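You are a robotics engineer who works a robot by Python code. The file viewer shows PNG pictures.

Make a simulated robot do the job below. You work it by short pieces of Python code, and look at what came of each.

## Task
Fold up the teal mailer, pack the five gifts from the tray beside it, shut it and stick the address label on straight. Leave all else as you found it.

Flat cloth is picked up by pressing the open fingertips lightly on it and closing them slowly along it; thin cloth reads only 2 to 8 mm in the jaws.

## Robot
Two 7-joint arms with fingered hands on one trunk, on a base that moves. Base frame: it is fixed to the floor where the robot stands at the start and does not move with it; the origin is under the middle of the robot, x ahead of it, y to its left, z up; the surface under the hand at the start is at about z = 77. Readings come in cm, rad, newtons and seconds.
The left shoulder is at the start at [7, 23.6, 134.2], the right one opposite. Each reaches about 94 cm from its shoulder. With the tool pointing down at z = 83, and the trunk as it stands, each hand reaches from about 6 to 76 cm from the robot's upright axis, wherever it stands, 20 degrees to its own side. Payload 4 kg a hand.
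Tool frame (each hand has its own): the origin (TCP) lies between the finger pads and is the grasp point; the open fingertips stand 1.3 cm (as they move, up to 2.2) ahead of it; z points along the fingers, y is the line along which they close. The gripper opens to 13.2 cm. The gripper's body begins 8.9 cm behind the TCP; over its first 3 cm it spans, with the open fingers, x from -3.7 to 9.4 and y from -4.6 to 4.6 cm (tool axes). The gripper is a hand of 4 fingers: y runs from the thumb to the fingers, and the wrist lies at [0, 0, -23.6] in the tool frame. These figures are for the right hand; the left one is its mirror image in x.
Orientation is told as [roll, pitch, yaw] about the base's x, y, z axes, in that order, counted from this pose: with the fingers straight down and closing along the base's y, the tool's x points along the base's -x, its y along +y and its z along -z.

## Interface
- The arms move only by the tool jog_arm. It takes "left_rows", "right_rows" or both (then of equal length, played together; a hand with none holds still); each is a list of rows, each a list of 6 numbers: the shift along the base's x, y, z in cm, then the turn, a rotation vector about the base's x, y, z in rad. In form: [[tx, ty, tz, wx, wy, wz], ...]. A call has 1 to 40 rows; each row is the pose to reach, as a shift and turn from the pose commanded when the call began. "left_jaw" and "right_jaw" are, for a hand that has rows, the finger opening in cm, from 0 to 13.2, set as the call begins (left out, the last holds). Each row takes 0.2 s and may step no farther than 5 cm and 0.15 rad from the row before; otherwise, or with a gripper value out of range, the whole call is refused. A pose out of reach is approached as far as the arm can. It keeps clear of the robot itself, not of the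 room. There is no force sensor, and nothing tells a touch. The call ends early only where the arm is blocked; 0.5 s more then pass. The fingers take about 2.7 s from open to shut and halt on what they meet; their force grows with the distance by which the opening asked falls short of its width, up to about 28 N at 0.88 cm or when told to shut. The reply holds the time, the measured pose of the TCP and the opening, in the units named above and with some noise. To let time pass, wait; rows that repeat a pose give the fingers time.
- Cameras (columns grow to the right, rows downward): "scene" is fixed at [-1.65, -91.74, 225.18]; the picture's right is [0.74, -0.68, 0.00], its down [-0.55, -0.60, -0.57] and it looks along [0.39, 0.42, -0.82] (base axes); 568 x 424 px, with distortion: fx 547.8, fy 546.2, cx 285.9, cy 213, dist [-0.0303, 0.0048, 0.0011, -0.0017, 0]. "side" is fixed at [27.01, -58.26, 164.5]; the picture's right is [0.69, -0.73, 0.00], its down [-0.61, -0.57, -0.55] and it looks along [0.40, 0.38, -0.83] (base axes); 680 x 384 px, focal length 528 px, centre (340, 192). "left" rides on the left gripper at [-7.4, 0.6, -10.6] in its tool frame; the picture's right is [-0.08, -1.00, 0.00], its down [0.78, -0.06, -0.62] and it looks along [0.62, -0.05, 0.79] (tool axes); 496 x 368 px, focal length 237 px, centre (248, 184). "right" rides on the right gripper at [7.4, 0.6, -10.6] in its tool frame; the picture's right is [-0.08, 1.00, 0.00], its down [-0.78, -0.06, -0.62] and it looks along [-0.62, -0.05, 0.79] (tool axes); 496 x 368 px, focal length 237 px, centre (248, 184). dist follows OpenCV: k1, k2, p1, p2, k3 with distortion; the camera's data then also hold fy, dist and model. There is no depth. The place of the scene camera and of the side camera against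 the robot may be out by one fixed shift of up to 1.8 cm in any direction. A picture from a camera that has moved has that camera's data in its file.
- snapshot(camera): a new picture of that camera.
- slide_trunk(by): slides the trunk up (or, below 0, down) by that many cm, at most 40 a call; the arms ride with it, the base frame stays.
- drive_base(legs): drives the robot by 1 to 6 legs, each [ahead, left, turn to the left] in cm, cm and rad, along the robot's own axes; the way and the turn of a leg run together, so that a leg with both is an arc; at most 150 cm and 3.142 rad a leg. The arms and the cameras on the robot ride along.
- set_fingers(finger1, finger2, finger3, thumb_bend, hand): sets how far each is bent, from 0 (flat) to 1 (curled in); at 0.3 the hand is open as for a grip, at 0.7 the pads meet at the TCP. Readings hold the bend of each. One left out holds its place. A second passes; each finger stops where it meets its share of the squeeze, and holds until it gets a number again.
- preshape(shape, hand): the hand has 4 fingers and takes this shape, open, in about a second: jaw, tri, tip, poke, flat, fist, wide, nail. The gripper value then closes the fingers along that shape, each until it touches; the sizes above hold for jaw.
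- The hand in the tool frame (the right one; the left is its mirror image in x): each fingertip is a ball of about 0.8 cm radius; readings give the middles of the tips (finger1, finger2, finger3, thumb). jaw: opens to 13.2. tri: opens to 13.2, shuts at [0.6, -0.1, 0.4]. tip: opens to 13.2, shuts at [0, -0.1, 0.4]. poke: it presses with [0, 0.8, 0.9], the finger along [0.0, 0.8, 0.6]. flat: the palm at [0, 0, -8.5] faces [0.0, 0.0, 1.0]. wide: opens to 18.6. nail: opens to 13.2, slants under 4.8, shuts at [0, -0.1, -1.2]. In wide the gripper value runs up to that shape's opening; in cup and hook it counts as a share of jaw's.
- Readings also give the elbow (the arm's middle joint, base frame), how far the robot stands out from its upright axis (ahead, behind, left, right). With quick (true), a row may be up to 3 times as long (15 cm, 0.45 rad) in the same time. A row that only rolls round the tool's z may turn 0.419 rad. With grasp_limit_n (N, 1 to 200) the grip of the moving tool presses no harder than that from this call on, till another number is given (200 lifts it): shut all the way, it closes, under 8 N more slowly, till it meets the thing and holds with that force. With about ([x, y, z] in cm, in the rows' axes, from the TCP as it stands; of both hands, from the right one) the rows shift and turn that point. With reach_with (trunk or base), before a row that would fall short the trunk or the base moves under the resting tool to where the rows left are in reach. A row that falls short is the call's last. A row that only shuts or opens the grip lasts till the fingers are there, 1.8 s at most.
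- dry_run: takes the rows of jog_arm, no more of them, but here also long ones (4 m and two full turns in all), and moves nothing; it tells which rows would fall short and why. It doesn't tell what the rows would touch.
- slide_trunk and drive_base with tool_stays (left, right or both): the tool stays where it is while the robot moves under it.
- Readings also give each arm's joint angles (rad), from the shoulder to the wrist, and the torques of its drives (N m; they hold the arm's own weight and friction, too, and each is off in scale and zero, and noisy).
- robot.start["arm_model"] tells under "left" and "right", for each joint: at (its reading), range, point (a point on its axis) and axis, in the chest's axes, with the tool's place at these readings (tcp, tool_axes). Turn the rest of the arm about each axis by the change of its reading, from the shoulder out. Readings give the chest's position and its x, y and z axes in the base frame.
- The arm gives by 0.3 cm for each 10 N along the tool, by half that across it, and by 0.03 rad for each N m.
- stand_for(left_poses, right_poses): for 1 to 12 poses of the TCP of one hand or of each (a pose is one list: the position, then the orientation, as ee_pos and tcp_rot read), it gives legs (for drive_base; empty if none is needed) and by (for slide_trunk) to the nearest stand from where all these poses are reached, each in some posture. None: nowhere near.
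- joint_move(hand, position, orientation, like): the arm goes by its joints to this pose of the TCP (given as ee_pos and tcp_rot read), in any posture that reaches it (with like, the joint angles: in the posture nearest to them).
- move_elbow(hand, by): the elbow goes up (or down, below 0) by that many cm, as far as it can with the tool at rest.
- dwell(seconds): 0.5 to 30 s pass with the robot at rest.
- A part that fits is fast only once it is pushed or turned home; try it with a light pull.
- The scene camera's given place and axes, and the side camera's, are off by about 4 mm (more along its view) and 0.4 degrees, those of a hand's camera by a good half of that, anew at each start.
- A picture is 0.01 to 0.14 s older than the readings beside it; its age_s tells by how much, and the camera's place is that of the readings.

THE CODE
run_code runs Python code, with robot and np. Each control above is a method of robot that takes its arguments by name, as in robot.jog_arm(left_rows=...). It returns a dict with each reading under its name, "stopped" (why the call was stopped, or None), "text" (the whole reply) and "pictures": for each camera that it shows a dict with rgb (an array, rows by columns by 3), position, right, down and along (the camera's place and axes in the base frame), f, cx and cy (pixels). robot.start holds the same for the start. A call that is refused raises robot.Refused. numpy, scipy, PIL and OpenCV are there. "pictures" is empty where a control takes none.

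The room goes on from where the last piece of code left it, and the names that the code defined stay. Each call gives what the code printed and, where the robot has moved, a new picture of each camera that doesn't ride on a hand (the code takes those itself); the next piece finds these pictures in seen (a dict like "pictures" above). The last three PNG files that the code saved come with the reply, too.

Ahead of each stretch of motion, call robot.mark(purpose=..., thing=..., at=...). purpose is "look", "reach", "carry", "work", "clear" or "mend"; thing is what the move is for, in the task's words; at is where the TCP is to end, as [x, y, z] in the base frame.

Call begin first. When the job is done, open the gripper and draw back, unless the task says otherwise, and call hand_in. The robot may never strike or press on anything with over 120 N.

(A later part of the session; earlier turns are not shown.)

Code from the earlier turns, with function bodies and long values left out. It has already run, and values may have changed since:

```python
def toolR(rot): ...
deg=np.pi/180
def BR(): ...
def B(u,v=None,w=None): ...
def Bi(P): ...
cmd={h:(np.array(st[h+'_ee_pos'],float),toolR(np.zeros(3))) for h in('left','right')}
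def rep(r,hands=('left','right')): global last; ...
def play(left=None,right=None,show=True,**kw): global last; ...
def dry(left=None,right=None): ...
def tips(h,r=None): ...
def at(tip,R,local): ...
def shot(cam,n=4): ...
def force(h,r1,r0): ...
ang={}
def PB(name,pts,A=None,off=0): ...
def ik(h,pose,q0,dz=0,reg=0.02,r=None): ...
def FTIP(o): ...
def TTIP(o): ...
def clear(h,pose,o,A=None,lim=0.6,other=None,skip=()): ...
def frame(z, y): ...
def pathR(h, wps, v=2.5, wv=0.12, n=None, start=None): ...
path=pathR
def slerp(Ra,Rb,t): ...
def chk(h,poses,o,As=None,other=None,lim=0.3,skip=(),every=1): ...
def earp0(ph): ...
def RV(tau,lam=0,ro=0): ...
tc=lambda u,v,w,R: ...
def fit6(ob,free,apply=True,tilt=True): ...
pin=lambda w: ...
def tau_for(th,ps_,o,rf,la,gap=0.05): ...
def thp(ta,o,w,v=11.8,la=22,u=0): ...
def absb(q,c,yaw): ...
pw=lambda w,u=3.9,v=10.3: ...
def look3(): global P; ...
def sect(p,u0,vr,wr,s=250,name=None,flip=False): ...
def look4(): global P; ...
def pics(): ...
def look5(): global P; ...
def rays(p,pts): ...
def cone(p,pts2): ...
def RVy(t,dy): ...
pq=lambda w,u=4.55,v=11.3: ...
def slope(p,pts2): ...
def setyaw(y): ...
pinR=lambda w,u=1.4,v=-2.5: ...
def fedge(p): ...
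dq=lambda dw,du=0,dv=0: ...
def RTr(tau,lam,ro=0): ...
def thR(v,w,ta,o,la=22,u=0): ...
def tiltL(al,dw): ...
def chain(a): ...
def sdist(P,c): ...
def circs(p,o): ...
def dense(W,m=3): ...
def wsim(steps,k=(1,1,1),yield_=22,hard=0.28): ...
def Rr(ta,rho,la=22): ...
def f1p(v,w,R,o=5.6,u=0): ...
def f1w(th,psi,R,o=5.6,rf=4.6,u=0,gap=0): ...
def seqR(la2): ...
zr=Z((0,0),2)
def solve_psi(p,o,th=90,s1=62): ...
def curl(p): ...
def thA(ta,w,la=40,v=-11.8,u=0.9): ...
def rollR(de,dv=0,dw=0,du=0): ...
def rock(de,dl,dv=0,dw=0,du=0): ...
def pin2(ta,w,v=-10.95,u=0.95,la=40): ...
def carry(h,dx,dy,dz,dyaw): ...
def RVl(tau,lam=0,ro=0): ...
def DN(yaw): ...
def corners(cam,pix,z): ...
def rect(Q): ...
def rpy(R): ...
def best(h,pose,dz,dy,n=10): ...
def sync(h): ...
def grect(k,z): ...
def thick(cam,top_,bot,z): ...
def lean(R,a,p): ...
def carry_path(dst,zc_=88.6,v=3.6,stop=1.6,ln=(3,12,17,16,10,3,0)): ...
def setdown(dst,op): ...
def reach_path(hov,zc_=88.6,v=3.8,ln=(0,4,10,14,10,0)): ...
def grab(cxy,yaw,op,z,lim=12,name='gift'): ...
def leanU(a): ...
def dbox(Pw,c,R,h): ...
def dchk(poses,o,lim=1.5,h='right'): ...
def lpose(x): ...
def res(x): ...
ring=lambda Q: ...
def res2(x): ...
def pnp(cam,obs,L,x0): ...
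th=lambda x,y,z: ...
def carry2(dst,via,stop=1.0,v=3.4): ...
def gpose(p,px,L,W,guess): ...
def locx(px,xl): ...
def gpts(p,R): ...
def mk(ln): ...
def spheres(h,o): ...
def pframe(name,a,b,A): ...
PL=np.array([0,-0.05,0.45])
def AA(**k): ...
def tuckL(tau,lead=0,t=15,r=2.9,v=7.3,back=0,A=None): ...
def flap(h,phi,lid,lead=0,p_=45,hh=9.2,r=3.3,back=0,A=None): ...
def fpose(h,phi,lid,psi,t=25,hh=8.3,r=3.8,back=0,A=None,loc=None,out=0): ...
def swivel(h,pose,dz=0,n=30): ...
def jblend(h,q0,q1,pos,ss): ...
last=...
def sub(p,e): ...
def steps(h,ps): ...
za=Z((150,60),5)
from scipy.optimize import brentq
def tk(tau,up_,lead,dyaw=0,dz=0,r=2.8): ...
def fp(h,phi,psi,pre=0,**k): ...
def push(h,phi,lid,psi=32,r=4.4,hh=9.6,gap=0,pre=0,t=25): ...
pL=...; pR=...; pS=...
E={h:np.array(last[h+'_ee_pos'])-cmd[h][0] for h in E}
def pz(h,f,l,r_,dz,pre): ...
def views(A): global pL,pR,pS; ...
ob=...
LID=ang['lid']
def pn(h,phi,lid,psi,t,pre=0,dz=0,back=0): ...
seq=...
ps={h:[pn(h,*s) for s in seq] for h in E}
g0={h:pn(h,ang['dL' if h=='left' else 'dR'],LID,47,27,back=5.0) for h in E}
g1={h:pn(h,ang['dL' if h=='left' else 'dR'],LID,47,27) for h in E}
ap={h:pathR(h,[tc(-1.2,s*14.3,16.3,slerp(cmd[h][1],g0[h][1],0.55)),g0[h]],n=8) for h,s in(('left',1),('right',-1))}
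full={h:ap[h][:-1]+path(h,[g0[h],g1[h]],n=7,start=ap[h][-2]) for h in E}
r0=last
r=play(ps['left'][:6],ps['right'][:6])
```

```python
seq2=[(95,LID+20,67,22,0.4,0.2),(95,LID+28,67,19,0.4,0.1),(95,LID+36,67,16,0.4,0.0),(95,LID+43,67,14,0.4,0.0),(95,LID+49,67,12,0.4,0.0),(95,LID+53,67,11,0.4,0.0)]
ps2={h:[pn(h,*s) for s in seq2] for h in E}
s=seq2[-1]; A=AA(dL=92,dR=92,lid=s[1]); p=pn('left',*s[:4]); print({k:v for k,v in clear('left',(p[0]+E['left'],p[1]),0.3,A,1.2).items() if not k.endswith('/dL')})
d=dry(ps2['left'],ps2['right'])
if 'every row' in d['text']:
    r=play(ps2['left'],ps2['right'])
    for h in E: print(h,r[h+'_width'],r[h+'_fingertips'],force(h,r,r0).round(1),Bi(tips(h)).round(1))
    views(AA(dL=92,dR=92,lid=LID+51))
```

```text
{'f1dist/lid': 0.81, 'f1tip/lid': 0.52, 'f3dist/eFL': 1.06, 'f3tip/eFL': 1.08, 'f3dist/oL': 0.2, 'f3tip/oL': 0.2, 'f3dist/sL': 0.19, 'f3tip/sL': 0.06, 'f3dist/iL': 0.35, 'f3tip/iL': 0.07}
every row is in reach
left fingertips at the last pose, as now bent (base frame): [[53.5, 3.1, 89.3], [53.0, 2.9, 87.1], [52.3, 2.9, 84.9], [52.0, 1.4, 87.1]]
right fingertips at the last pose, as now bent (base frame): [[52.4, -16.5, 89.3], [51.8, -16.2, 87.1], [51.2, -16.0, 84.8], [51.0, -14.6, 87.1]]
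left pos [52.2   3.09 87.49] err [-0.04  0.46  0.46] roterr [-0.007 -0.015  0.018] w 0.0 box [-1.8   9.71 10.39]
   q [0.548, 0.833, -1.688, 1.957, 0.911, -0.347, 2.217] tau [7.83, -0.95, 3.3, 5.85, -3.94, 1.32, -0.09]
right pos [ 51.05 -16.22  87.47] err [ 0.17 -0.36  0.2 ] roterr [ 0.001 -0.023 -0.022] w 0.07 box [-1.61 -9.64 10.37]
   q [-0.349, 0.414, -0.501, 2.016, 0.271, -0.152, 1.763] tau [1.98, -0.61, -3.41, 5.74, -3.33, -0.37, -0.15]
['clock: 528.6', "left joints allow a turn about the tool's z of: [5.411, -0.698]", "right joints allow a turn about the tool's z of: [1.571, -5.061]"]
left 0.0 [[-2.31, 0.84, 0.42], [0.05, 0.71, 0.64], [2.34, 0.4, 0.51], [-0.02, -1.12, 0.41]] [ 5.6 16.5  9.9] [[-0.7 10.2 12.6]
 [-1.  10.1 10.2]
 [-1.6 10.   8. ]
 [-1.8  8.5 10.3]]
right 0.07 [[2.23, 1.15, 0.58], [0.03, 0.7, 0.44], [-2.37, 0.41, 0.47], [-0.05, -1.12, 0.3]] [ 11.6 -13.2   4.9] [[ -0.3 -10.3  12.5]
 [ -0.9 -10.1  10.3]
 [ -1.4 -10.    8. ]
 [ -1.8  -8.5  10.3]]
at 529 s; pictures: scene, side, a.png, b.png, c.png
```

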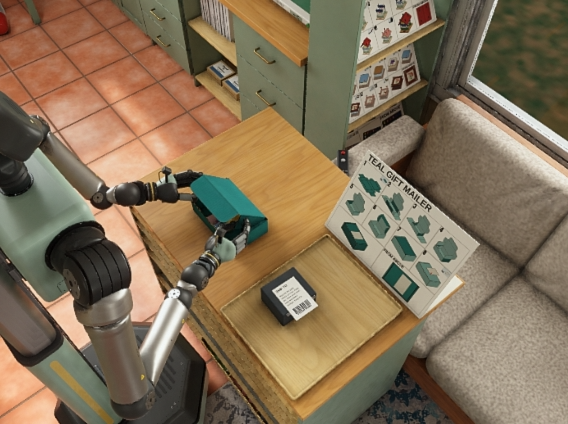

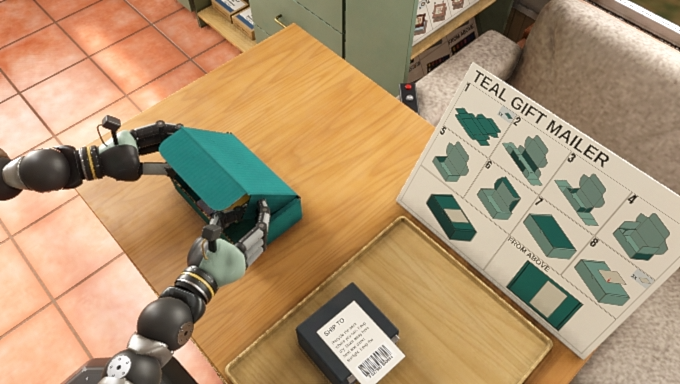

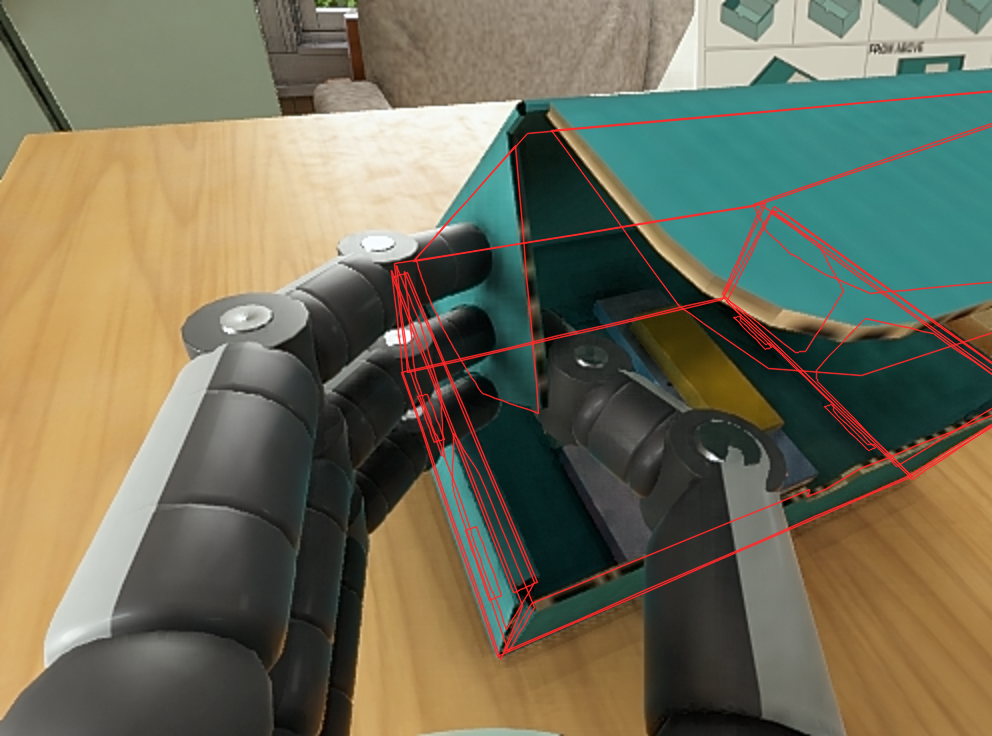

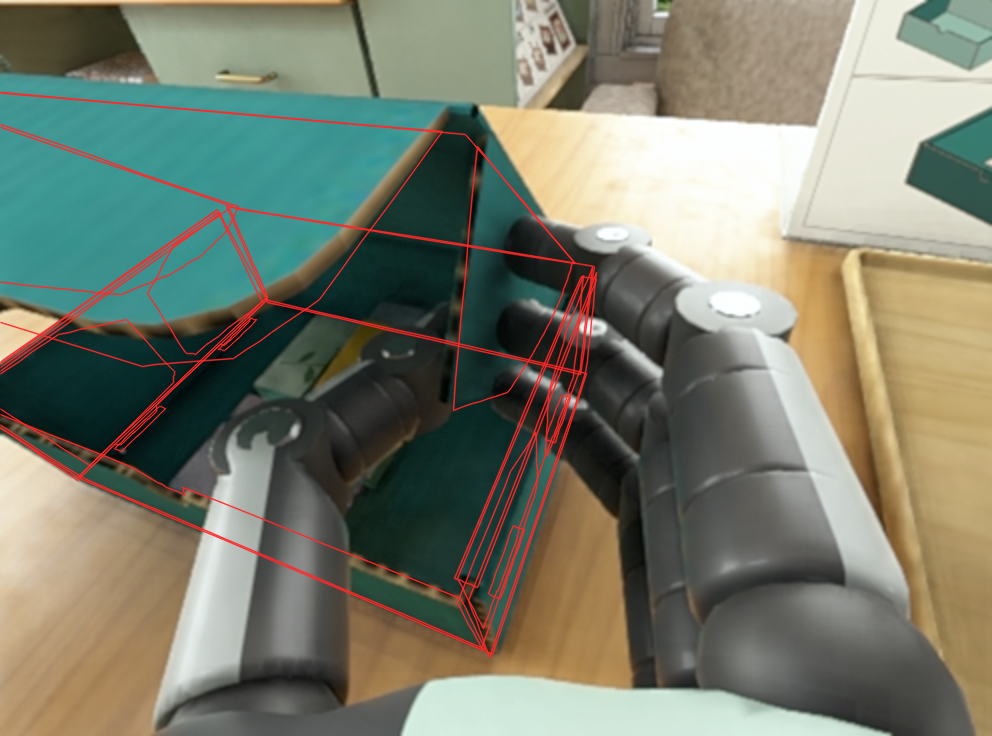

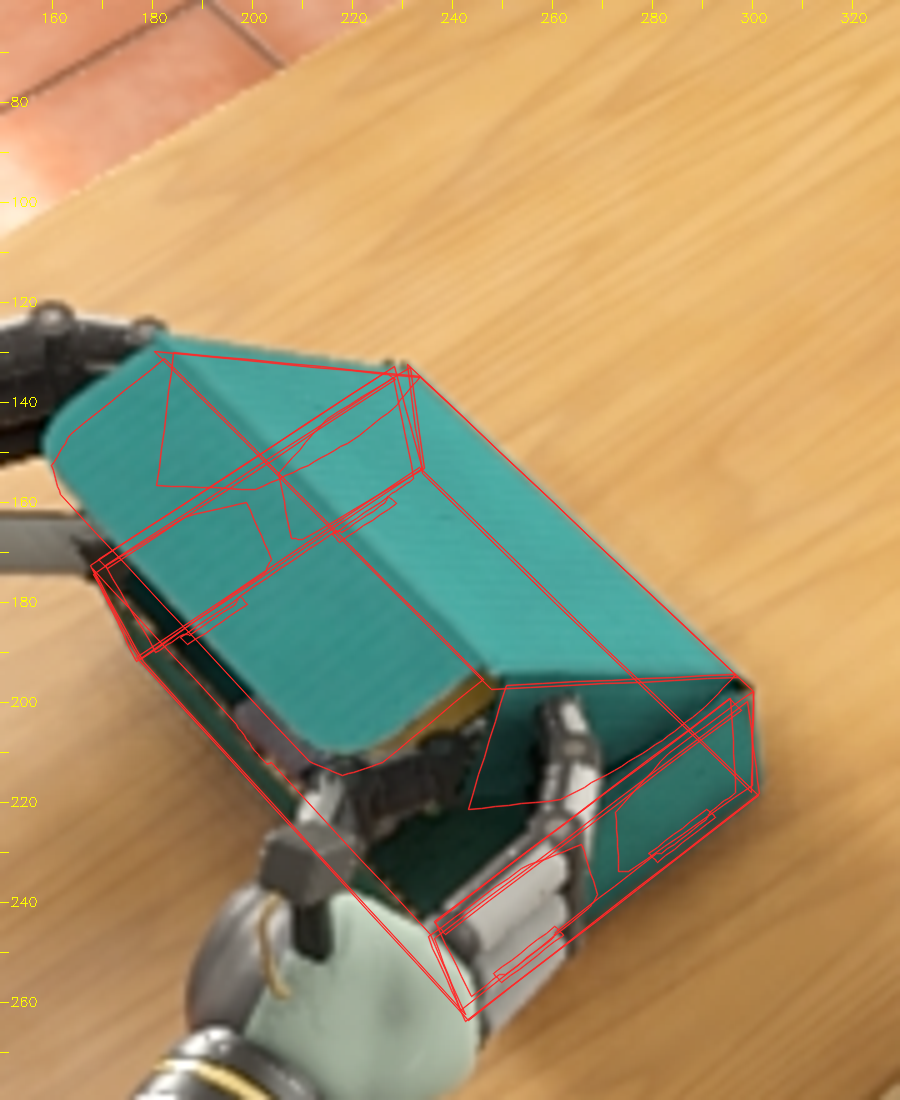

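```python
ang.update(dL=93,dR=93,lid=49)
ob=[(pS,za(160,334),'lid',(26.85,9.65)),(pS,za(487,668),'lid',(26.85,-9.65)),(pS,za(742,678),'lid',(13.45,-9.65)),(pS,za(200,655),'tuck',[(32.65,-7.3),(32.65,7.3)]),
(pL,zr(521,105),'lid',(26.85,9.65)),(pL,zr(500,655),'floor',(-6.92,10.8)),(pL,zr(537,400),'dL',(24.1,15.2)),(pL,zr(840,333),'tuck',(32.65,7.3)),(pL,zr(530,603),'F',(-13.5,10.5)),
(pR,zr(477,108),'lid',(26.85,-9.65)),(pR,zr(489,655),'floor',(-6.92,-10.8)),(pR,zr(449,402),'dR',(24.1,-15.2)),(pR,zr(152,330),'tuck',(32.65,-7.3)),(pR,zr(472,606),'F',(-13.5,-10.5))]
c,R=fit6(ob,['F','Bk','lid','tuck','dL','dR'],apply=True,tilt=False); print('theta',ang['lid']+ang['Bk']-90)
def strad(theta,tau,r=3.3,o=3.2,tilt=40,vt=-1.0,gt=0,gf=0,A=None):
    A=dict(A or ang); A['lid']=theta+90-A['Bk']; A['tuck']=tau
    p,ea,eb,n=pframe('tuck',26.85+r,vt,A); c=p-n*(0.11+0.87+gt); pl_,la,lb,ln=pframe('lid',26.85,0,A)
    def mk(e):
        y=np.array([np.cos(e*deg),0,np.sin(e*deg)]); dn=np.array([np.sin(e*deg),0,-np.cos(e*deg)])
        R=frame(dn*np.cos(tilt*deg)+np.array([0,-1,0])*np.sin(tilt*deg),y); return at(B(c),R,TTIP(o))
    def gap(e):
        q,R=mk(e); f=Bi(q+R@[2.3,*FTIP(o)[1:]]); return -(f-pl_)@ln-0.91-gf
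    e=brentq(gap,-30,80); q,R=mk(e); f=Bi(q+R@[2.3,*FTIP(o)[1:]])
    return (q,R),e,(f-pl_)@la,A
q=np.array([1.0,1.0,-1.5,1.9,0,-0.3,2.0])
for o in (3.2,4.0):
  for th_,tau,r_ in ((44,54,3.6),(50,70,3.5),(55,90,3.4),(59,108,3.3),(65,110,3.2),(70,104,3.0)):
    p,e,a,A=strad(th_,tau,r_,o,A=AA(Bk=89,F=89,dL=86,dR=86) if th_>44 else None); q,er,el=ik('left',p,q)
    print(o,th_,tau,'e',round(e),'a',round(a,1),Bi(p[0]).round(1),q.round(2),round(er,2),el.round(0),{k:v for k,v in clear('left',p,o,A,0.6).items() if k not in('thtip/tuck','f3tip/lid')},'tip',PB('tuck',[(32.65,0)],A)[0].round(1))
```

```text
c [53.3  -6.77 77.1 ] yaw -4.44 roll,pitch [-0.  0.] {'F': 87.6, 'Bk': 83.0, 'lid': 50.8, 'tuck': 55.1, 'dL': 92.0, 'dR': 93.4} res [ 1.2  1.   2.5  2.2 -0.   0.2 -4.4  0.  -0.6 -0.9 -1.4 -0.2 -0.4 -2.9  1.9  0.6  0.4 -0.  -1.3  0.6  1.1  1.4  0.5 -3.9  0.3  0.7 -7.1 -0.9]
theta 43.77099897448812
3.2 44 54 e 10 a -1.1 [-2.8 -0.7 17.5] [ 1.35  0.68 -1.57  1.87 -0.82  0.    2.54] 0.0 [ 35.  38. 121.] {'f3dist/lid': 0.46, 'f3tip/tuck': 0.54, 'thdist/tuck': 0.32} tip [-7.3  0.  15.4]
3.2 50 70 e 26 a -1.3 [-4.6 -0.7 15.8] [ 1.25  0.77 -1.62  2.06 -0.6  -0.3   2.32] 0.0 [ 32.  41. 118.] {'f3dist/lid': 0.44, 'thdist/tuck': 0.34} tip [-8.3  0.  12.4]
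3.2 55 90 e 39 a -1.9 [-4.9 -0.7 14. ] [ 1.12  0.82 -1.69  2.12 -0.29 -0.48  1.96] 0.0 [ 30.  42. 115.] {'f2tip/lid': 0.42, 'f3dist/lid': 0.41, 'f2tip/tuck': 0.5, 'thdist/tuck': 0.37} tip [-7.3  0.   9.6]
3.2 59 108 e 44 a -2.9 [-4.5 -0.7 12.6] [ 1.05  0.82 -1.72  2.09 -0.13 -0.5   1.78] 0.0 [ 29.  42. 114.] {'f2tip/lid': 0.4, 'f3dist/lid': 0.41, 'thdist/tuck': 0.39} tip [-5.8  0.   7.9]
3.2 65 110 e 48 a -3.1 [-4.9 -0.7 11.3] [ 0.99  0.82 -1.75  2.08  0.02 -0.5   1.62] 0.0 [ 28.  42. 112.] {'f2tip/lid': 0.45, 'f3dist/lid': 0.41, 'thdist/tuck': 0.39} tip [-5.6  0.   6.5]
3.2 70 104 e 49 a -3.0 [-5.4 -0.7 10.5] [ 0.96  0.82 -1.77  2.07  0.09 -0.5   1.55] 0.0 [ 27.  42. 112.] {'f2tip/lid': 0.54, 'f3dist/lid': 0.43, 'thdist/tuck': 0.39} tip [-6.2  0.   5.5]
4.0 44 54 e 2 a -2.1 [-2.3 -0.7 17.1] [ 1.39  0.62 -1.6   1.75 -0.86  0.16  2.6 ] 0.0 [ 36.  37. 122.] {'f3dist/lid': 0.47, 'thdist/tuck': 0.35} tip [-7.3  0.  15.4]
4.0 50 70 e 16 a -2.4 [-4.  -0.7 15.5] [ 1.32  0.72 -1.64  1.95 -0.7  -0.12  2.47] 0.0 [ 34.  39. 120.] {'f3dist/lid': 0.46, 'thdist/tuck': 0.37} tip [-8.3  0.  12.4]
4.0 55 90 e 27 a -3.1 [-4.2 -0.7 13.7] [ 1.24  0.76 -1.68  2.02 -0.52 -0.31  2.26] 0.0 [ 32.  41. 118.] {'f3dist/lid': 0.44, 'thdist/tuck': 0.39} tip [-7.3  0.   9.6]
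4.0 59 108 e 31 a -4.1 [-3.8 -0.7 12.4] [ 1.19  0.77 -1.71  2.02 -0.41 -0.36  2.13] 0.0 [ 31.  41. 116.] {'f3dist/lid': 0.44, 'thdist/tuck': 0.37} tip [-5.8  0.   7.9]
4.0 65 110 e 36 a -4.3 [-4.2 -0.7 11.2] [ 1.13  0.79 -1.74  2.03 -0.28 -0.42  1.99] 0.0 [ 30.  41. 115.] {'f3dist/lid': 0.45, 'thdist/tuck': 0.36} tip [-5.6  0.   6.5]
4.0 70 104 e 38 a -4.1 [-4.7 -0.7 10.4] [ 1.09  0.79 -1.76  2.04 -0.19 -0.45  1.9 ] 0.0 [ 30.  41. 114.] {'f3dist/lid': 0.45, 'thdist/tuck': 0.37} tip [-6.2  0.   5.5]
at 529 s; pictures: none, as the robot has not moved
```

```python
TH=43.8
def pinchpt(h): return np.array(last[h+'_ee_pos'])+toolR(last[h+'_tcp_rot'])@PL
cR=Bi(pinchpt('right')); cL=Bi(pinchpt('left')); print(cR,cL)
E0={'left':np.array([0.0,-0.12,0.15]),'right':np.array([0.15,0.1,-0.08])}
R2=RV(6,85); gR=at(B([cR[0],-9.72,cR[2]-0.1]),R2,PL); gR=(gR[0]-E0['right'],R2)
R3=RVl(9,69); gL=at(B([cL[0],9.72,cL[2]-0.1]),R3,PL); gL=(gL[0]-E0['left'],R3)
a_r=path('right',[gR],n=5); a_l=path('left',[gL],n=5)
S0,e,a,A0=strad(TH,55,3.6,4.0,gt=0.4,gf=0.0); S0=(S0[0]-E0['left'],S0[1])
zb=BR()@np.array([-0.93,0.33,0.12])
out=pathR('left',[(gL[0]+zb*4.5,R3),(gL[0]+zb*8+BR()@[0,1.2,1.0],slerp(R3,S0[1],0.12)),tc(-9.0,14.8,17.0,slerp(R3,S0[1],0.45)),tc(-4.8,9,20.3,slerp(R3,S0[1],0.85)),(S0[0]+[0,1.5,2.2],S0[1]),(S0[0]+[0,0,0.6],S0[1])],v=2.6,wv=0.135,start=gL)
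A=AA(dL=85,dR=88); print(len(out))
chk('left',[(p+E0['left'],R) for p,R in out],3.6,[A]*len(out),other=('right',gR,0.3),lim=1.0)
print(clear('right',gR,0.3,A,1.2))
dry(a_l+out,a_r);
```

```text
[-1.121 -9.378 10.294] [-1.468  9.54  10.311]
18
0 [-2.4 10.1 10.3] {}
1 [-4.1 10.6 10.5] {}
2 [-6.2 11.5 10.9] {}
3 [-8.6 13.  11.6] {}
4 [-9.3 13.9 12.6] {}
5 [-9.3 14.3 14. ] {}
6 [-9.2 14.6 15.6] {}
7 [-9.  14.7 16.9] {}
8 [-8.6 14.4 17.9] {}
9 [-7.7 13.3 19. ] {}
10 [-6.4 11.7 19.8] {}
11 [-5.3  9.9 20.4] {}
12 [-4.4  8.  20.4] {}
13 [-3.6  5.6 20.3] {}
14 [-2.9  3.  20. ] {}
15 [-2.5  0.8 19.6] {}
16 [-2.4 -0.4 18.5] {'f3tip/lid': 0.6, 'f3tip/tuck': 0.87}
17 [-2.4 -0.7 18. ] {'f3dist/lid': 0.73, 'f3tip/lid': 0.28, 'f3tip/tuck': 0.86, 'thtip/tuck': 0.97}
{'f1dist/dR': 0.55, 'f1tip/dR': 0.18, 'f2dist/dR': 0.51, 'f2tip/dR': 0.14, 'f3dist/dR': 0.52, 'f3tip/dR': 0.1, 'thdist/dR': 0.3, 'thtip/dR': 0.08, 'f3dist/oR': 0.51, 'f3tip/oR': 0.41, 'f3dist/sR': 0.51, 'f3tip/sR': 0.41, 'f3dist/iR': 0.81, 'f3tip/iR': 0.56}
every row is in reach
left fingertips at the last pose, as now bent (base frame): [[51.5, -9.3, 96.2], [51.5, -7.6, 94.7], [51.3, -5.8, 93.3], [49.7, -7.4, 94.8]]
right fingertips at the last pose, as now bent (base frame): [[51.9, -17.5, 89.6], [51.5, -17.1, 87.3], [51.3, -16.8, 85.0], [51.3, -15.3, 87.3]]
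at 529 s; pictures: scene, side
```

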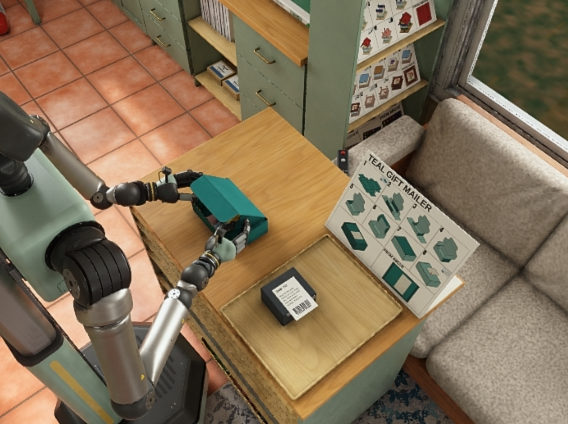

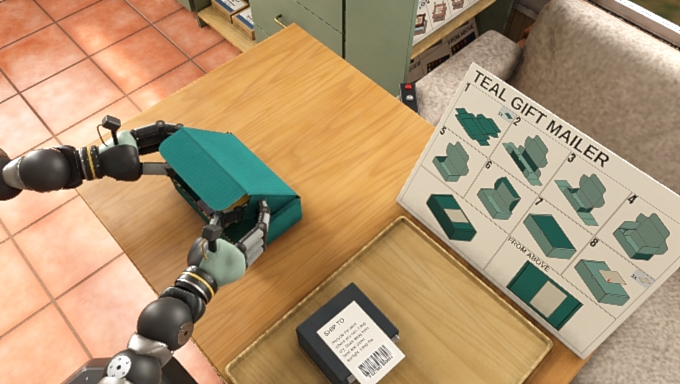

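```python
robot.mark(purpose='work',thing="lid of the mailer, hold it by the right dust flap",at=[float(v) for v in gR[0]])
r=play(a_l,a_r)
if not r['stopped']:
    robot.mark(purpose='clear',thing="left dust flap of the mailer",at=[float(v) for v in out[3][0]])
    r=play([gL],None,left_jaw=4.0); rep(r,['right'])
    views(AA(dL=85,dR=88))
```

```text
left pos [52.09  3.37 87.4 ] err [-0.12 -0.02  0.17] roterr [ 0.002 -0.005  0.008] w 0.0 box [-1.99 10.02 10.3 ]
   q [0.527, 0.824, -1.684, 1.944, 0.948, -0.326, 2.196] tau [10.04, 4.07, 5.93, 5.17, 0.59, 1.07, 0.12]
right pos [ 50.97 -16.42  87.23] err [ 0.14  0.11 -0.19] roterr [-0.009  0.002  0.003] w 0.0 box [-1.58 -9.8  10.13]
   q [-0.38, 0.157, -0.572, 1.936, 0.576, -0.028, 1.536] tau [1.23, -2.78, 0.37, 6.27, -0.08, 0.1, -0.01]
['clock: 530.0', "left joints allow a turn about the tool's z of: [5.411, -0.873]", "right joints allow a turn about the tool's z of: [1.571, -4.712]"]
left pos [52.25  3.35 87.36] err [ 0.04 -0.04  0.13] roterr [-0.001 -0.004  0.003] w 3.89 box [-1.83 10.01 10.26]
   q [0.529, 0.826, -1.684, 1.943, 0.942, -0.323, 2.203] tau [9.92, 5.92, 6.21, 4.26, 1.4, 0.77, 0.14]
['clock: 532.3', "left joints allow a turn about the tool's z of: [5.411, -0.873]"]
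right pos [ 50.98 -16.51  87.33] err [ 0.15  0.02 -0.09] roterr [-0.009  0.002  0.   ] w 0.0 box [-1.56 -9.89 10.23]
   q [-0.38, 0.157, -0.572, 1.934, 0.576, -0.028, 1.536] tau [1.67, -2.73, 0.31, 6.26, -0.24, 0.12, 0.03]
['clock: 532.3', "left joints allow a turn about the tool's z of: [5.411, -0.873]"]
at 532 s; pictures: scene, side, a.png, b.png, c.png
```

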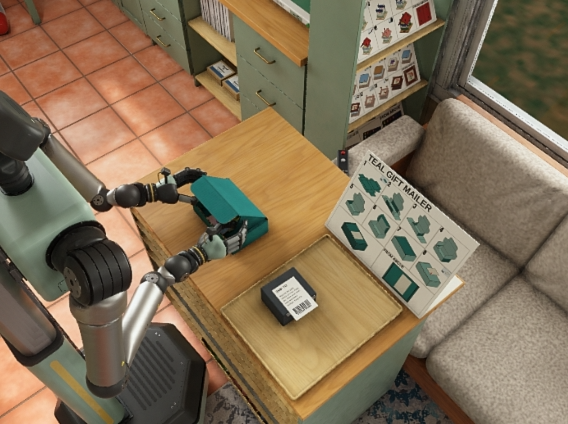

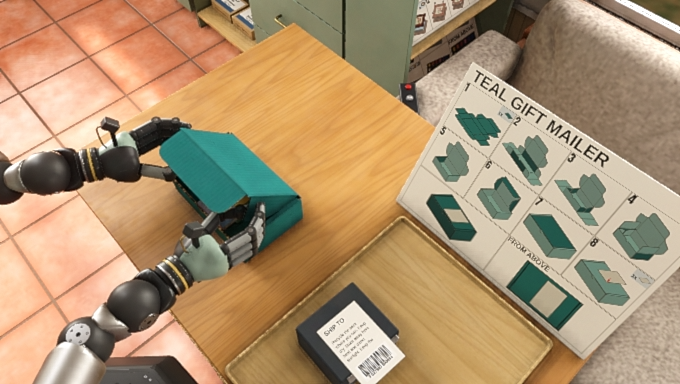

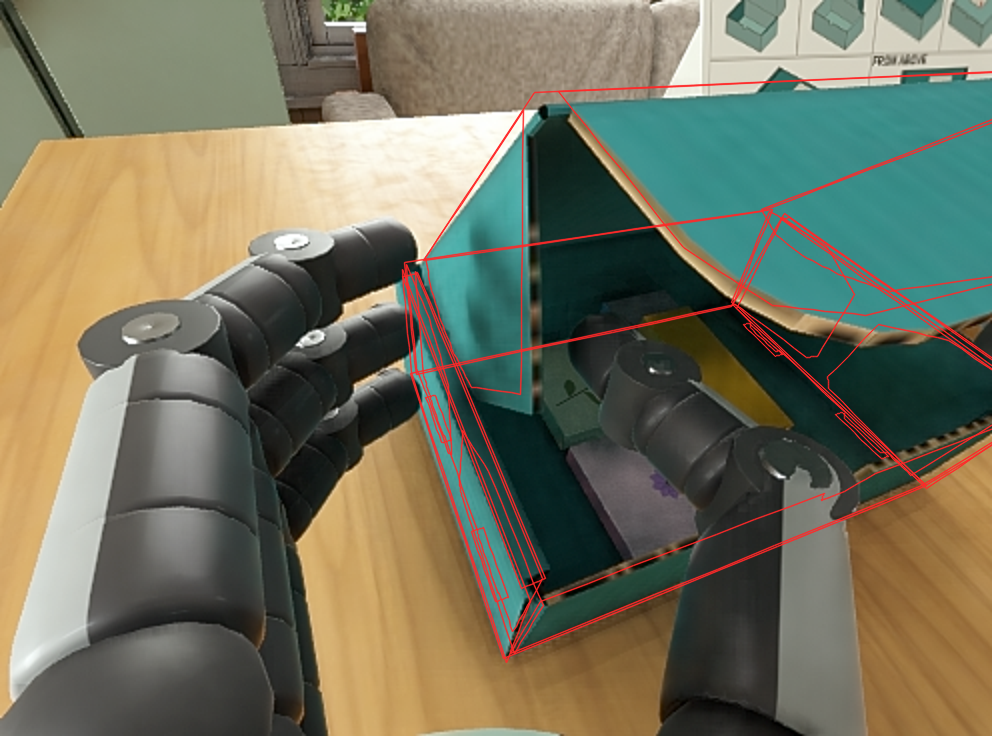

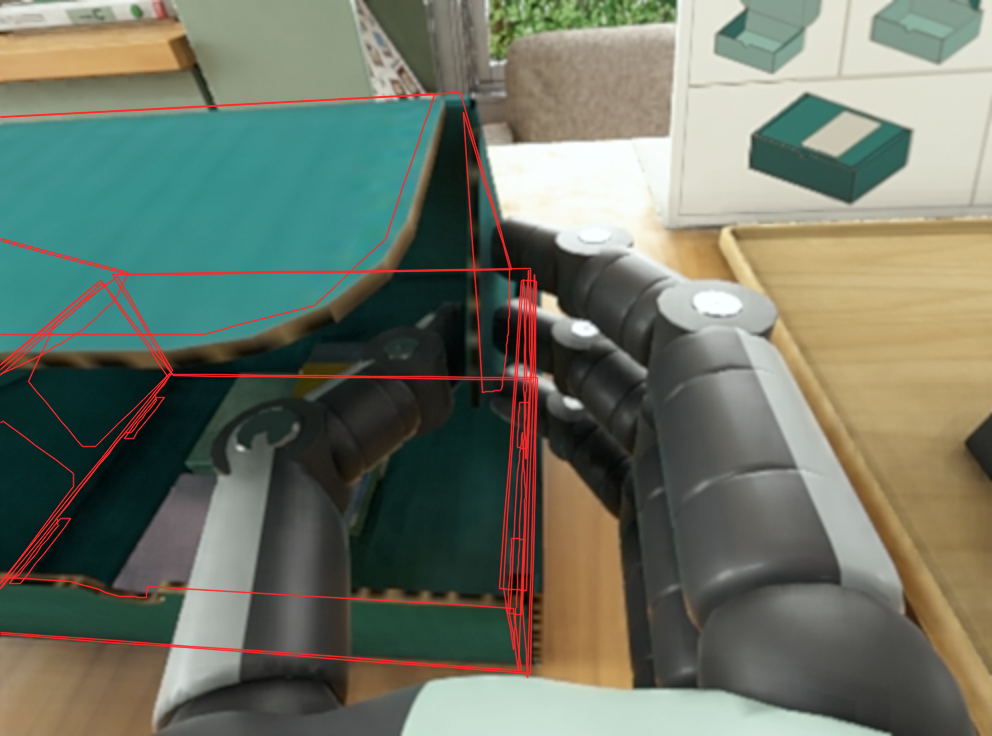

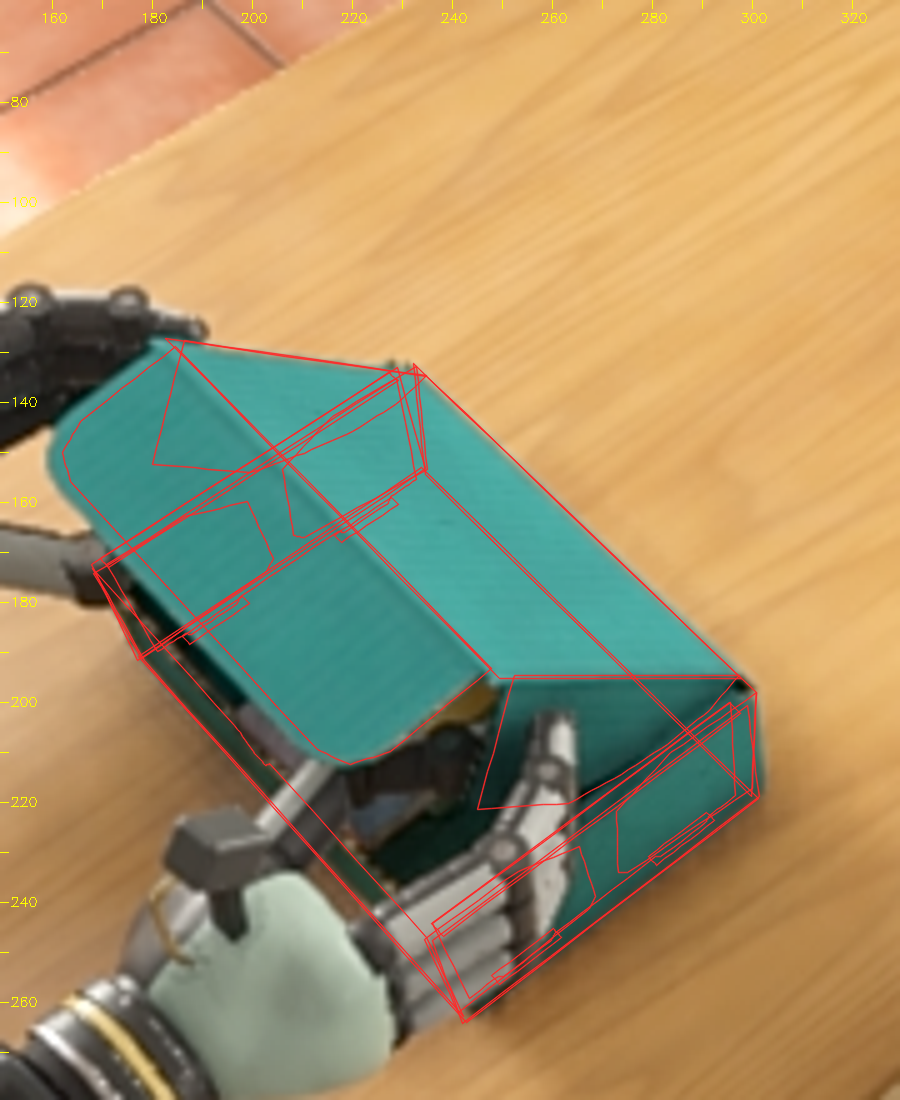

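```python
ob=[(pS,za(160,340),'lid',(26.85,9.65)),(pS,za(489,674),'lid',(26.85,-9.65)),(pS,za(742,678),'lid',(13.45,-9.65)),(pS,za(200,660),'tuck',[(32.65,-7.3),(32.65,7.3)]),
(pL,zr(545,110),'lid',(26.85,9.65)),(pL,zr(507,658),'floor',(-6.92,10.8)),(pL,zr(536,414),'dL',(24.1,15.2)),(pL,zr(875,340),'tuck',(32.65,7.3)),(pL,zr(536,603),'F',(-13.5,10.5)),
(pR,zr(468,100),'lid',(26.85,-9.65)),(pR,zr(541,668),'floor',(-6.92,-10.8)),(pR,zr(475,404),'dR',(24.1,-15.2)),(pR,zr(220,352),'tuck',(32.65,-7.3)),(pR,zr(535,598),'F',(-13.5,-10.5))]
c,R=fit6(ob,['F','Bk','lid','tuck','dL','dR'],apply=True,tilt=False); TH=ang['lid']+ang['Bk']-90; print('theta',TH)
S0,e,a,A0=strad(TH,ang['tuck'],3.6,4.0,gt=0.4,gf=-0.05); S0=(S0[0]-E0['left'],S0[1]); print(e,a)
out=pathR('left',[(gL[0]+zb*4.5,R3),(gL[0]+zb*8+BR()@[0,1.2,1.0],slerp(R3,S0[1],0.12)),tc(-9.0,14.8,17.0,slerp(R3,S0[1],0.45)),tc(-4.8,9,20.1,slerp(R3,S0[1],0.85)),(S0[0]+[0,1.5,2.2],S0[1]),(S0[0]+[0,0,0.7],S0[1]),S0],v=2.6,wv=0.135)
chk('left',[(p+E0['left'],R) for p,R in out],4.0,other=('right',gR,0.3),lim=0.8,every=2)
robot.mark(purpose='reach',thing="lid and tuck flap of the mailer",at=[float(v) for v in S0[0]])
r0=last
r=play(out,None); rep(r,['right']); print(Bi(tips('left')).round(2))
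views(ang)
```

```text
c [53.37 -6.83 77.1 ] yaw -3.78 roll,pitch [-0.  0.] {'F': 87.9, 'Bk': 83.9, 'lid': 50.8, 'tuck': 55.1, 'dL': 87.2, 'dR': 91.1} res [ 0.2  1.5  2.1  2.   0.2 -0.2 -3.9  0.  -0.2 -1.2  0.3  0.6 -0.3 -5.3  1.3 -0.1  4.8 -1.3 -1.5  1.4 -3.3 -0.6  0.1 -3.5  0.2  1.4 -8.   0.3]
theta 44.70236121471635
0.39526352610694254 -1.92111138048151
0 [-2.4 10.1 10.3] {}
2 [-6.2 11.6 10.9] {}
4 [-9.2 14.1 12.7] {}
6 [-9.1 14.6 15.7] {}
8 [-8.6 14.3 18. ] {}
10 [-6.2 11.4 19.8] {}
12 [-4.3  7.6 20.2] {}
14 [-3.   2.5 19.8] {}
16 [-2.6 -0.7 17.8] {'f3tip/lid': 0.37}
17 [-2.6 -0.7 17.2] {'f3dist/lid': 0.42, 'f3tip/lid': -0.04, 'thdist/tuck': 0.76, 'thtip/tuck': 0.41}
left pos [50.73 -7.13 94.3 ] err [0.05 0.14 0.13] roterr [-0.002  0.001 -0.003] w 3.89 box [-2.61 -0.47 17.2 ]
   q [1.381, 0.634, -1.566, 1.778, -0.901, 0.159, 2.635] tau [20.85, 1.36, 9.93, 0.52, 1.64, 0.21, 0.09]
['clock: 536.2', "left joints allow a turn about the tool's z of: [5.934, -0.524]"]
right pos [ 50.99 -16.49  87.3 ] err [ 0.16  0.04 -0.12] roterr [-0.009  0.002  0.001] w 0.03 box [-1.73 -9.79 10.2 ]
   q [-0.382, 0.157, -0.574, 1.941, 0.578, -0.031, 1.531] tau [2.28, -2.31, 0.35, 6.6, -0.35, 0.42, 0.06]
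['clock: 536.2', "left joints allow a turn about the tool's z of: [5.934, -0.524]"]
[[ 0.23 -2.53 18.28]
 [ 0.2  -0.79 16.81]
 [ 0.28  0.92 15.33]
 [-5.66 -0.73 16.8 ]]
at 536 s; pictures: scene, side, a.png, b.png, c.png
```

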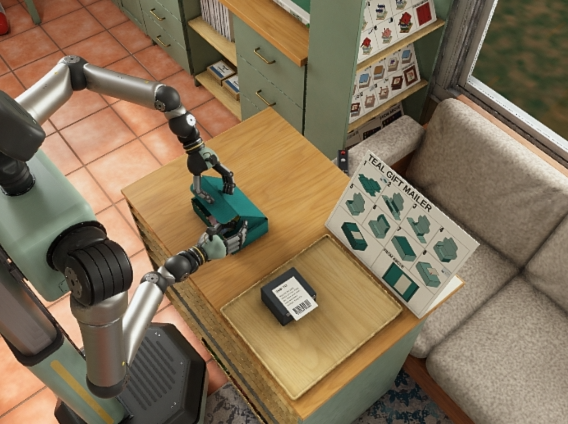

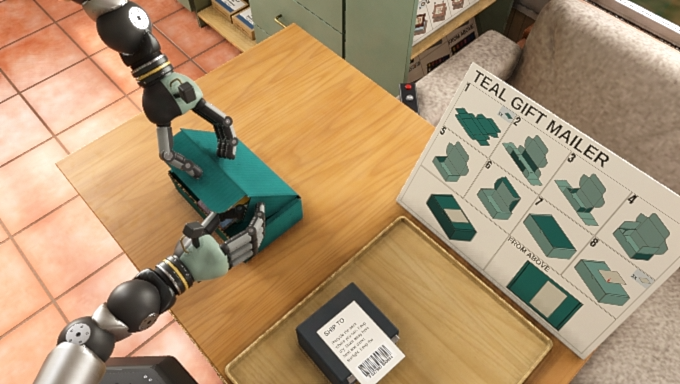

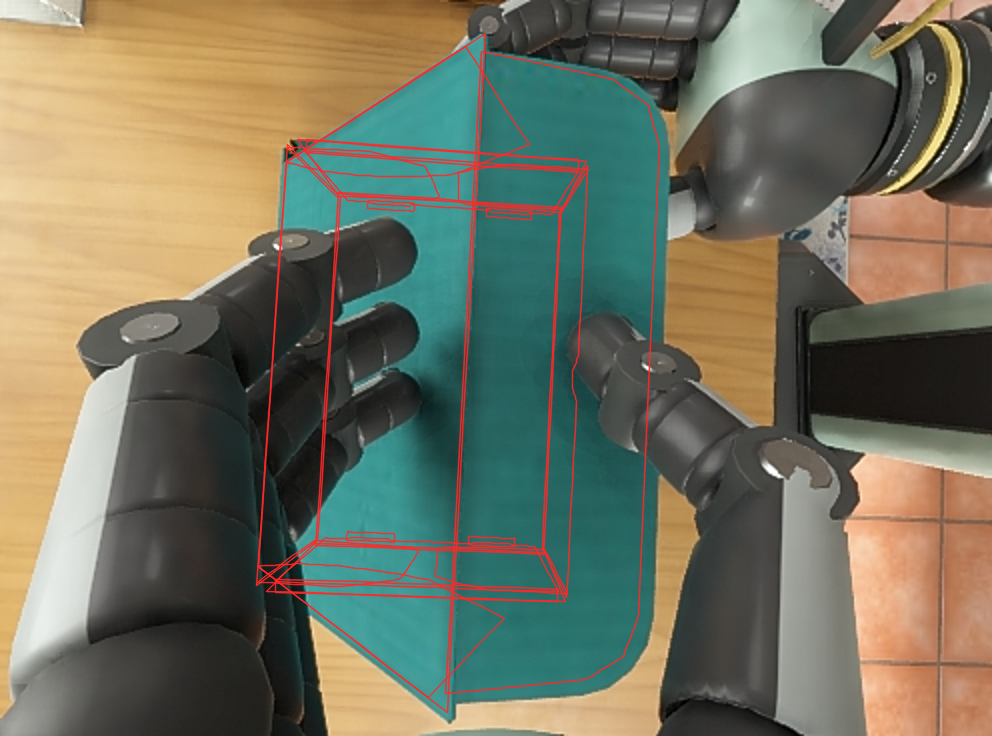

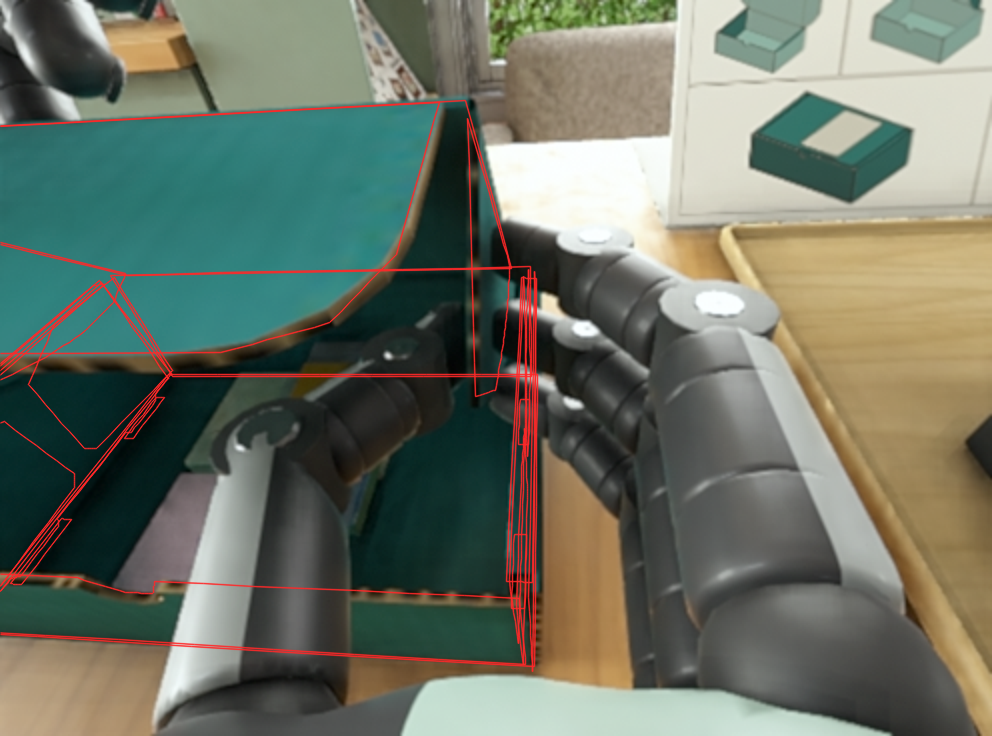

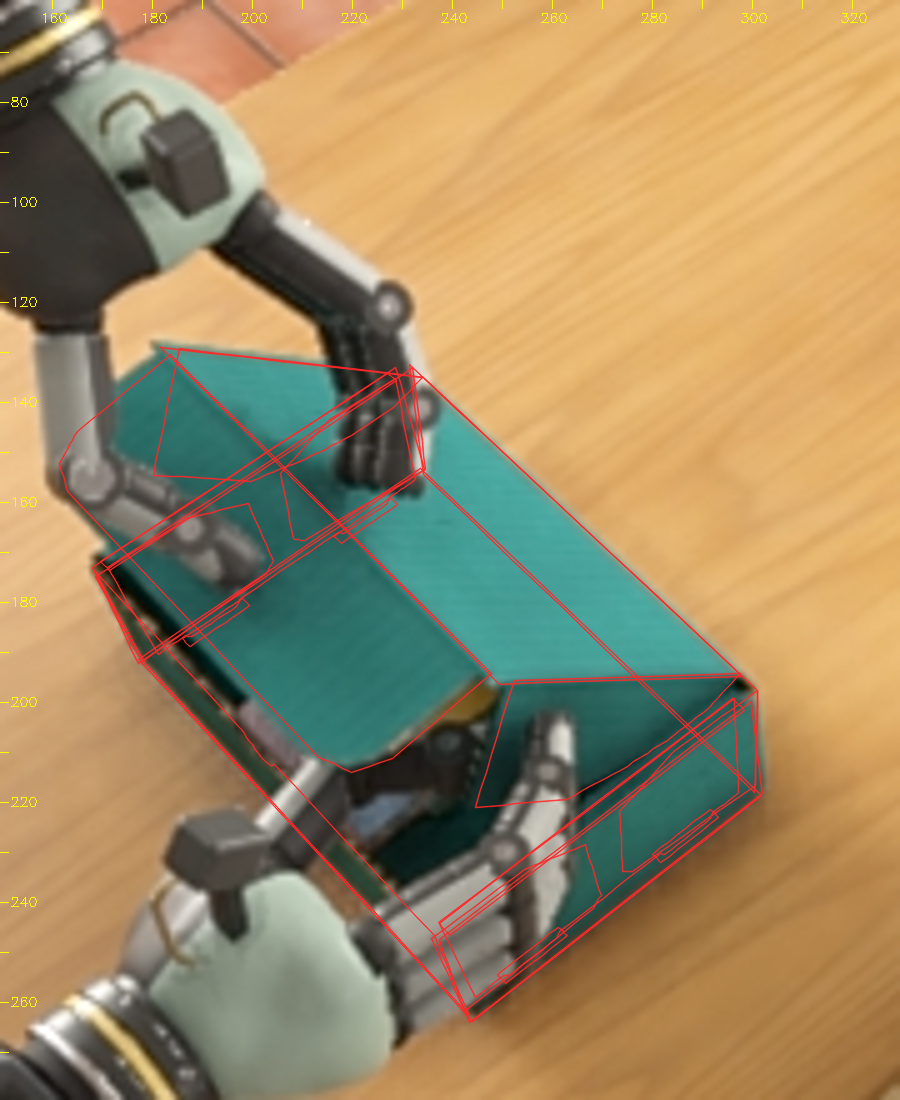

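```python
RH=RV(45,18); tw=3.6
ub=PB('Bk',[(6.92+tw,0)],ang)[0]; print(ub)
H1=at(B([ub[0]+0.11+0.95,-2.0,tw]),RH,TTIP(13.2)); print(Bi(H1[0]),H1[0])
p0,R0_=cmd['right']
zb=BR()@np.array([-0.99,-0.08,0.08])
ret=pathR('right',[(p0+zb*4.5,R0_),(p0+zb*7.8+BR()@[0,-1.6,0.1],RV(8,82)),tc(-8.8,-16,10.8,RV(17,68))],v=2.6,wv=0.135)
go=pathR('right',[tc(-2,-20.5,11.3,RV(32,45)),tc(9,-19.5,10.5,RV(43,25)),(H1[0]+BR()@[1.6,-6.0,3.2],RH),(H1[0]+BR()@[0.8,0,0.1],RH)],v=3.0,wv=0.135,start=ret[-1])
oo=np.r_[[4.0]*len(ret),np.clip(4+np.arange(1,len(go)+1)*0.98,4,13.2)]
print(len(ret),len(go))
chk('right',ret+go+[H1],np.r_[oo,13.2],other=('left',cmd['left'],4.0),lim=1.0); dchk(ret+go,oo,lim=2.5)
dry(None,ret+go+[H1])
q=np.array(last['right_joint angles'])
for p in (ret+go)[::3]+[H1]:
    q,e,el=ik('right',p,q); print(np.round(q,2),round(e,2),np.round(el))
```

```text
[7.301 0.    3.7  ]
[15.443 -4.636  3.918] [ 68.47  -12.475  81.018]
7 16
0 [-2.8 -9.9 10.4] {}
1 [ -5.1 -10.1  10.6] {}
2 [ -7.7 -10.6  10.8] {}
3 [ -9.6 -12.   11. ] {}
4 [ -9.5 -13.5  11. ] {}
5 [ -9.1 -15.3  10.9] {}
6 [ -8.8 -16.   10.8] {}
7 [ -8.5 -16.5  10.9] {}
8 [ -7.4 -17.8  11. ] {}
9 [ -5.6 -19.4  11.2] {}
10 [ -3.5 -20.3  11.3] {}
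11 [ -1.2 -20.4  11.3] {}
12 [  1.7 -20.2  11.2] {}
13 [  4.9 -19.9  10.9] {}
14 [  7.9 -19.6  10.6] {}
15 [ 10.5 -19.1  10.2] {}
16 [ 13.1 -17.3   9.6] {}
17 [ 15.4 -14.8   8.7] {}
18 [ 16.8 -12.1   7.7] {}
19 [17.  -9.7  6.7] {}
20 [16.7 -7.2  5.4] {'thdist/Bk': 0.92, 'thdist/lid': 0.92}
21 [16.4 -5.3  4.4] {'thmid/Bk': 0.75, 'thdist/Bk': 0.69, 'thtip/Bk': 0.99, 'thmid/lid': 0.79, 'thdist/lid': 0.94}
22 [16.2 -4.6  4. ] {'thmid/Bk': 0.63, 'thdist/Bk': 0.58, 'thtip/Bk': 0.88, 'thmid/lid': 0.7}
23 [15.4 -4.6  3.9] {'thprox/Bk': 0.87, 'thmid/Bk': -0.15, 'thdist/Bk': -0.2, 'thtip/Bk': 0.09, 'thprox/lid': 0.87, 'thmid/lid': -0.04, 'thdist/lid': 0.68}
10 [ 48.5 -26.9  88.4] {'f3mid/disp': 2.3}
11 [ 50.8 -27.2  88.4] {'f3mid/disp': 2.5}
every row is in reach
right fingertips at the last pose, as now bent (base frame): [[70.1, -10.7, 82.2], [69.4, -12.2, 80.6], [68.6, -13.7, 79.0], [67.7, -11.7, 80.7]]
[-0.4   0.16 -0.58  1.96  0.58 -0.02  1.53] 0.0 [ -4. -33.  95.]
[-0.59  0.31 -0.59  2.13  0.58 -0.    1.56] 0.0 [-10. -37.  99.]
[-0.59  0.67 -0.43  2.24  0.32 -0.23  1.89] 0.0 [ -6. -49. 103.]
[-0.46  1.   -0.28  2.21 -0.03 -0.25  2.3 ] 0.0 [  1. -57. 110.]
[ 0.11  1.03 -0.4   1.92 -0.68 -0.07  2.46] 0.0 [ 12. -58. 110.]
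[ 0.66  0.8  -0.65  1.4  -1.08  0.04  2.21] 0.0 [ 24. -52. 110.]
[ 0.96  0.54 -0.93  0.94 -1.06  0.13  2.06] 0.0 [ 33. -44. 112.]
[ 0.94  0.41 -0.97  0.89 -0.97  0.07  2.06] 0.0 [ 34. -40. 110.]
[ 0.91  0.42 -0.96  0.94 -0.96  0.05  2.08] 0.0 [ 34. -40. 109.]
at 536 s; pictures: scene, side
```

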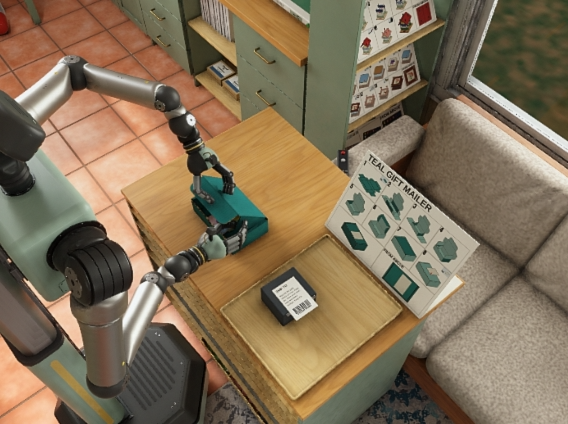

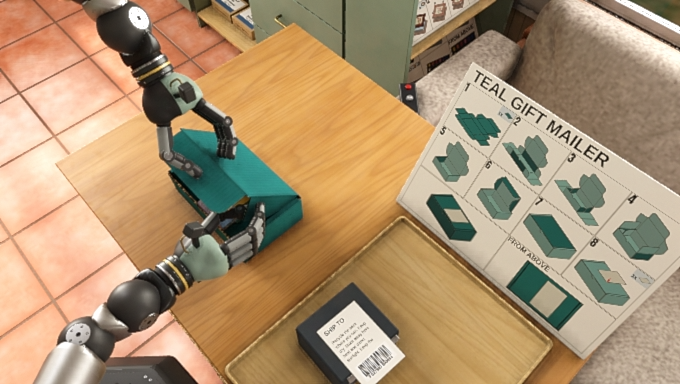

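```python
RH=RV(45,14); H1=at(B([ub[0]+0.11+1.15,-1.0,tw]),RH,TTIP(13.2)); H1=(H1[0]-np.array([0.25,0.05,-0.08]),RH)
go=pathR('right',[tc(-2,-20.5,11.5,RV(32,45)),tc(9,-19.5,10.5,RV(43,23)),(H1[0]+BR()@[1.6,-6.0,3.2],RH),(H1[0]+BR()@[0.6,0,0.1],RH)],v=3.0,wv=0.135,start=ret[-1])
print(clear('right',(H1[0]+[0.25,0.05,-0.08],RH),13.2,ang,0.8))
robot.mark(purpose='clear',thing="right dust flap of the mailer",at=[float(v) for v in ret[-1][0]])
r=play(None,[cmd['right']],right_jaw=4.0,show=False); print(r['right_width'])
pR0=shot('right')
if r['right_width']>3.2:
    r=play(None,ret[:4],show=False)
    robot.mark(purpose='reach',thing="back wall of the mailer, to steady it",at=[float(v) for v in H1[0]])
    if not r['stopped']: r=play(None,ret[4:]+go,right_jaw=13.2)
    rep(r,['left']); print(Bi(tips('right')).round(2))
views(ang)
```

```text
{'thmid/Bk': 0.19, 'thdist/Bk': 0.1, 'thtip/Bk': 0.29, 'thmid/lid': 0.33}
4.12
right pos [ 69.5  -10.97  81.15] err [ 0.22  0.12 -0.05] roterr [ 0.004 -0.004  0.007] w 13.22 box [16.37 -3.07  4.05]
   q [0.944, 0.326, -0.888, 0.77, -1.045, 0.042, 1.918] tau [22.44, 0.22, 7.25, 3.89, 0.67, 0.27, -0.05]
['clock: 544.2', "right joints allow a turn about the tool's z of: [2.269, -6.109]"]
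left pos [50.69 -7.17 94.27] err [0.01 0.1  0.1 ] roterr [-0.002 -0.001 -0.002] w 3.93 box [-2.65 -0.51 17.17]
   q [1.379, 0.635, -1.566, 1.785, -0.897, 0.154, 2.635] tau [19.45, 0.38, 8.91, 0.19, 1.1, 0.33, 0.15]
['clock: 544.2', "right joints allow a turn about the tool's z of: [2.269, -6.109]"]
[[24.   -2.92  5.39]
 [23.7  -4.43  3.68]
 [23.26 -5.99  2.06]
 [ 9.06 -1.03  3.82]]
at 544 s; pictures: scene, side, a.png, b.png, c.png
```

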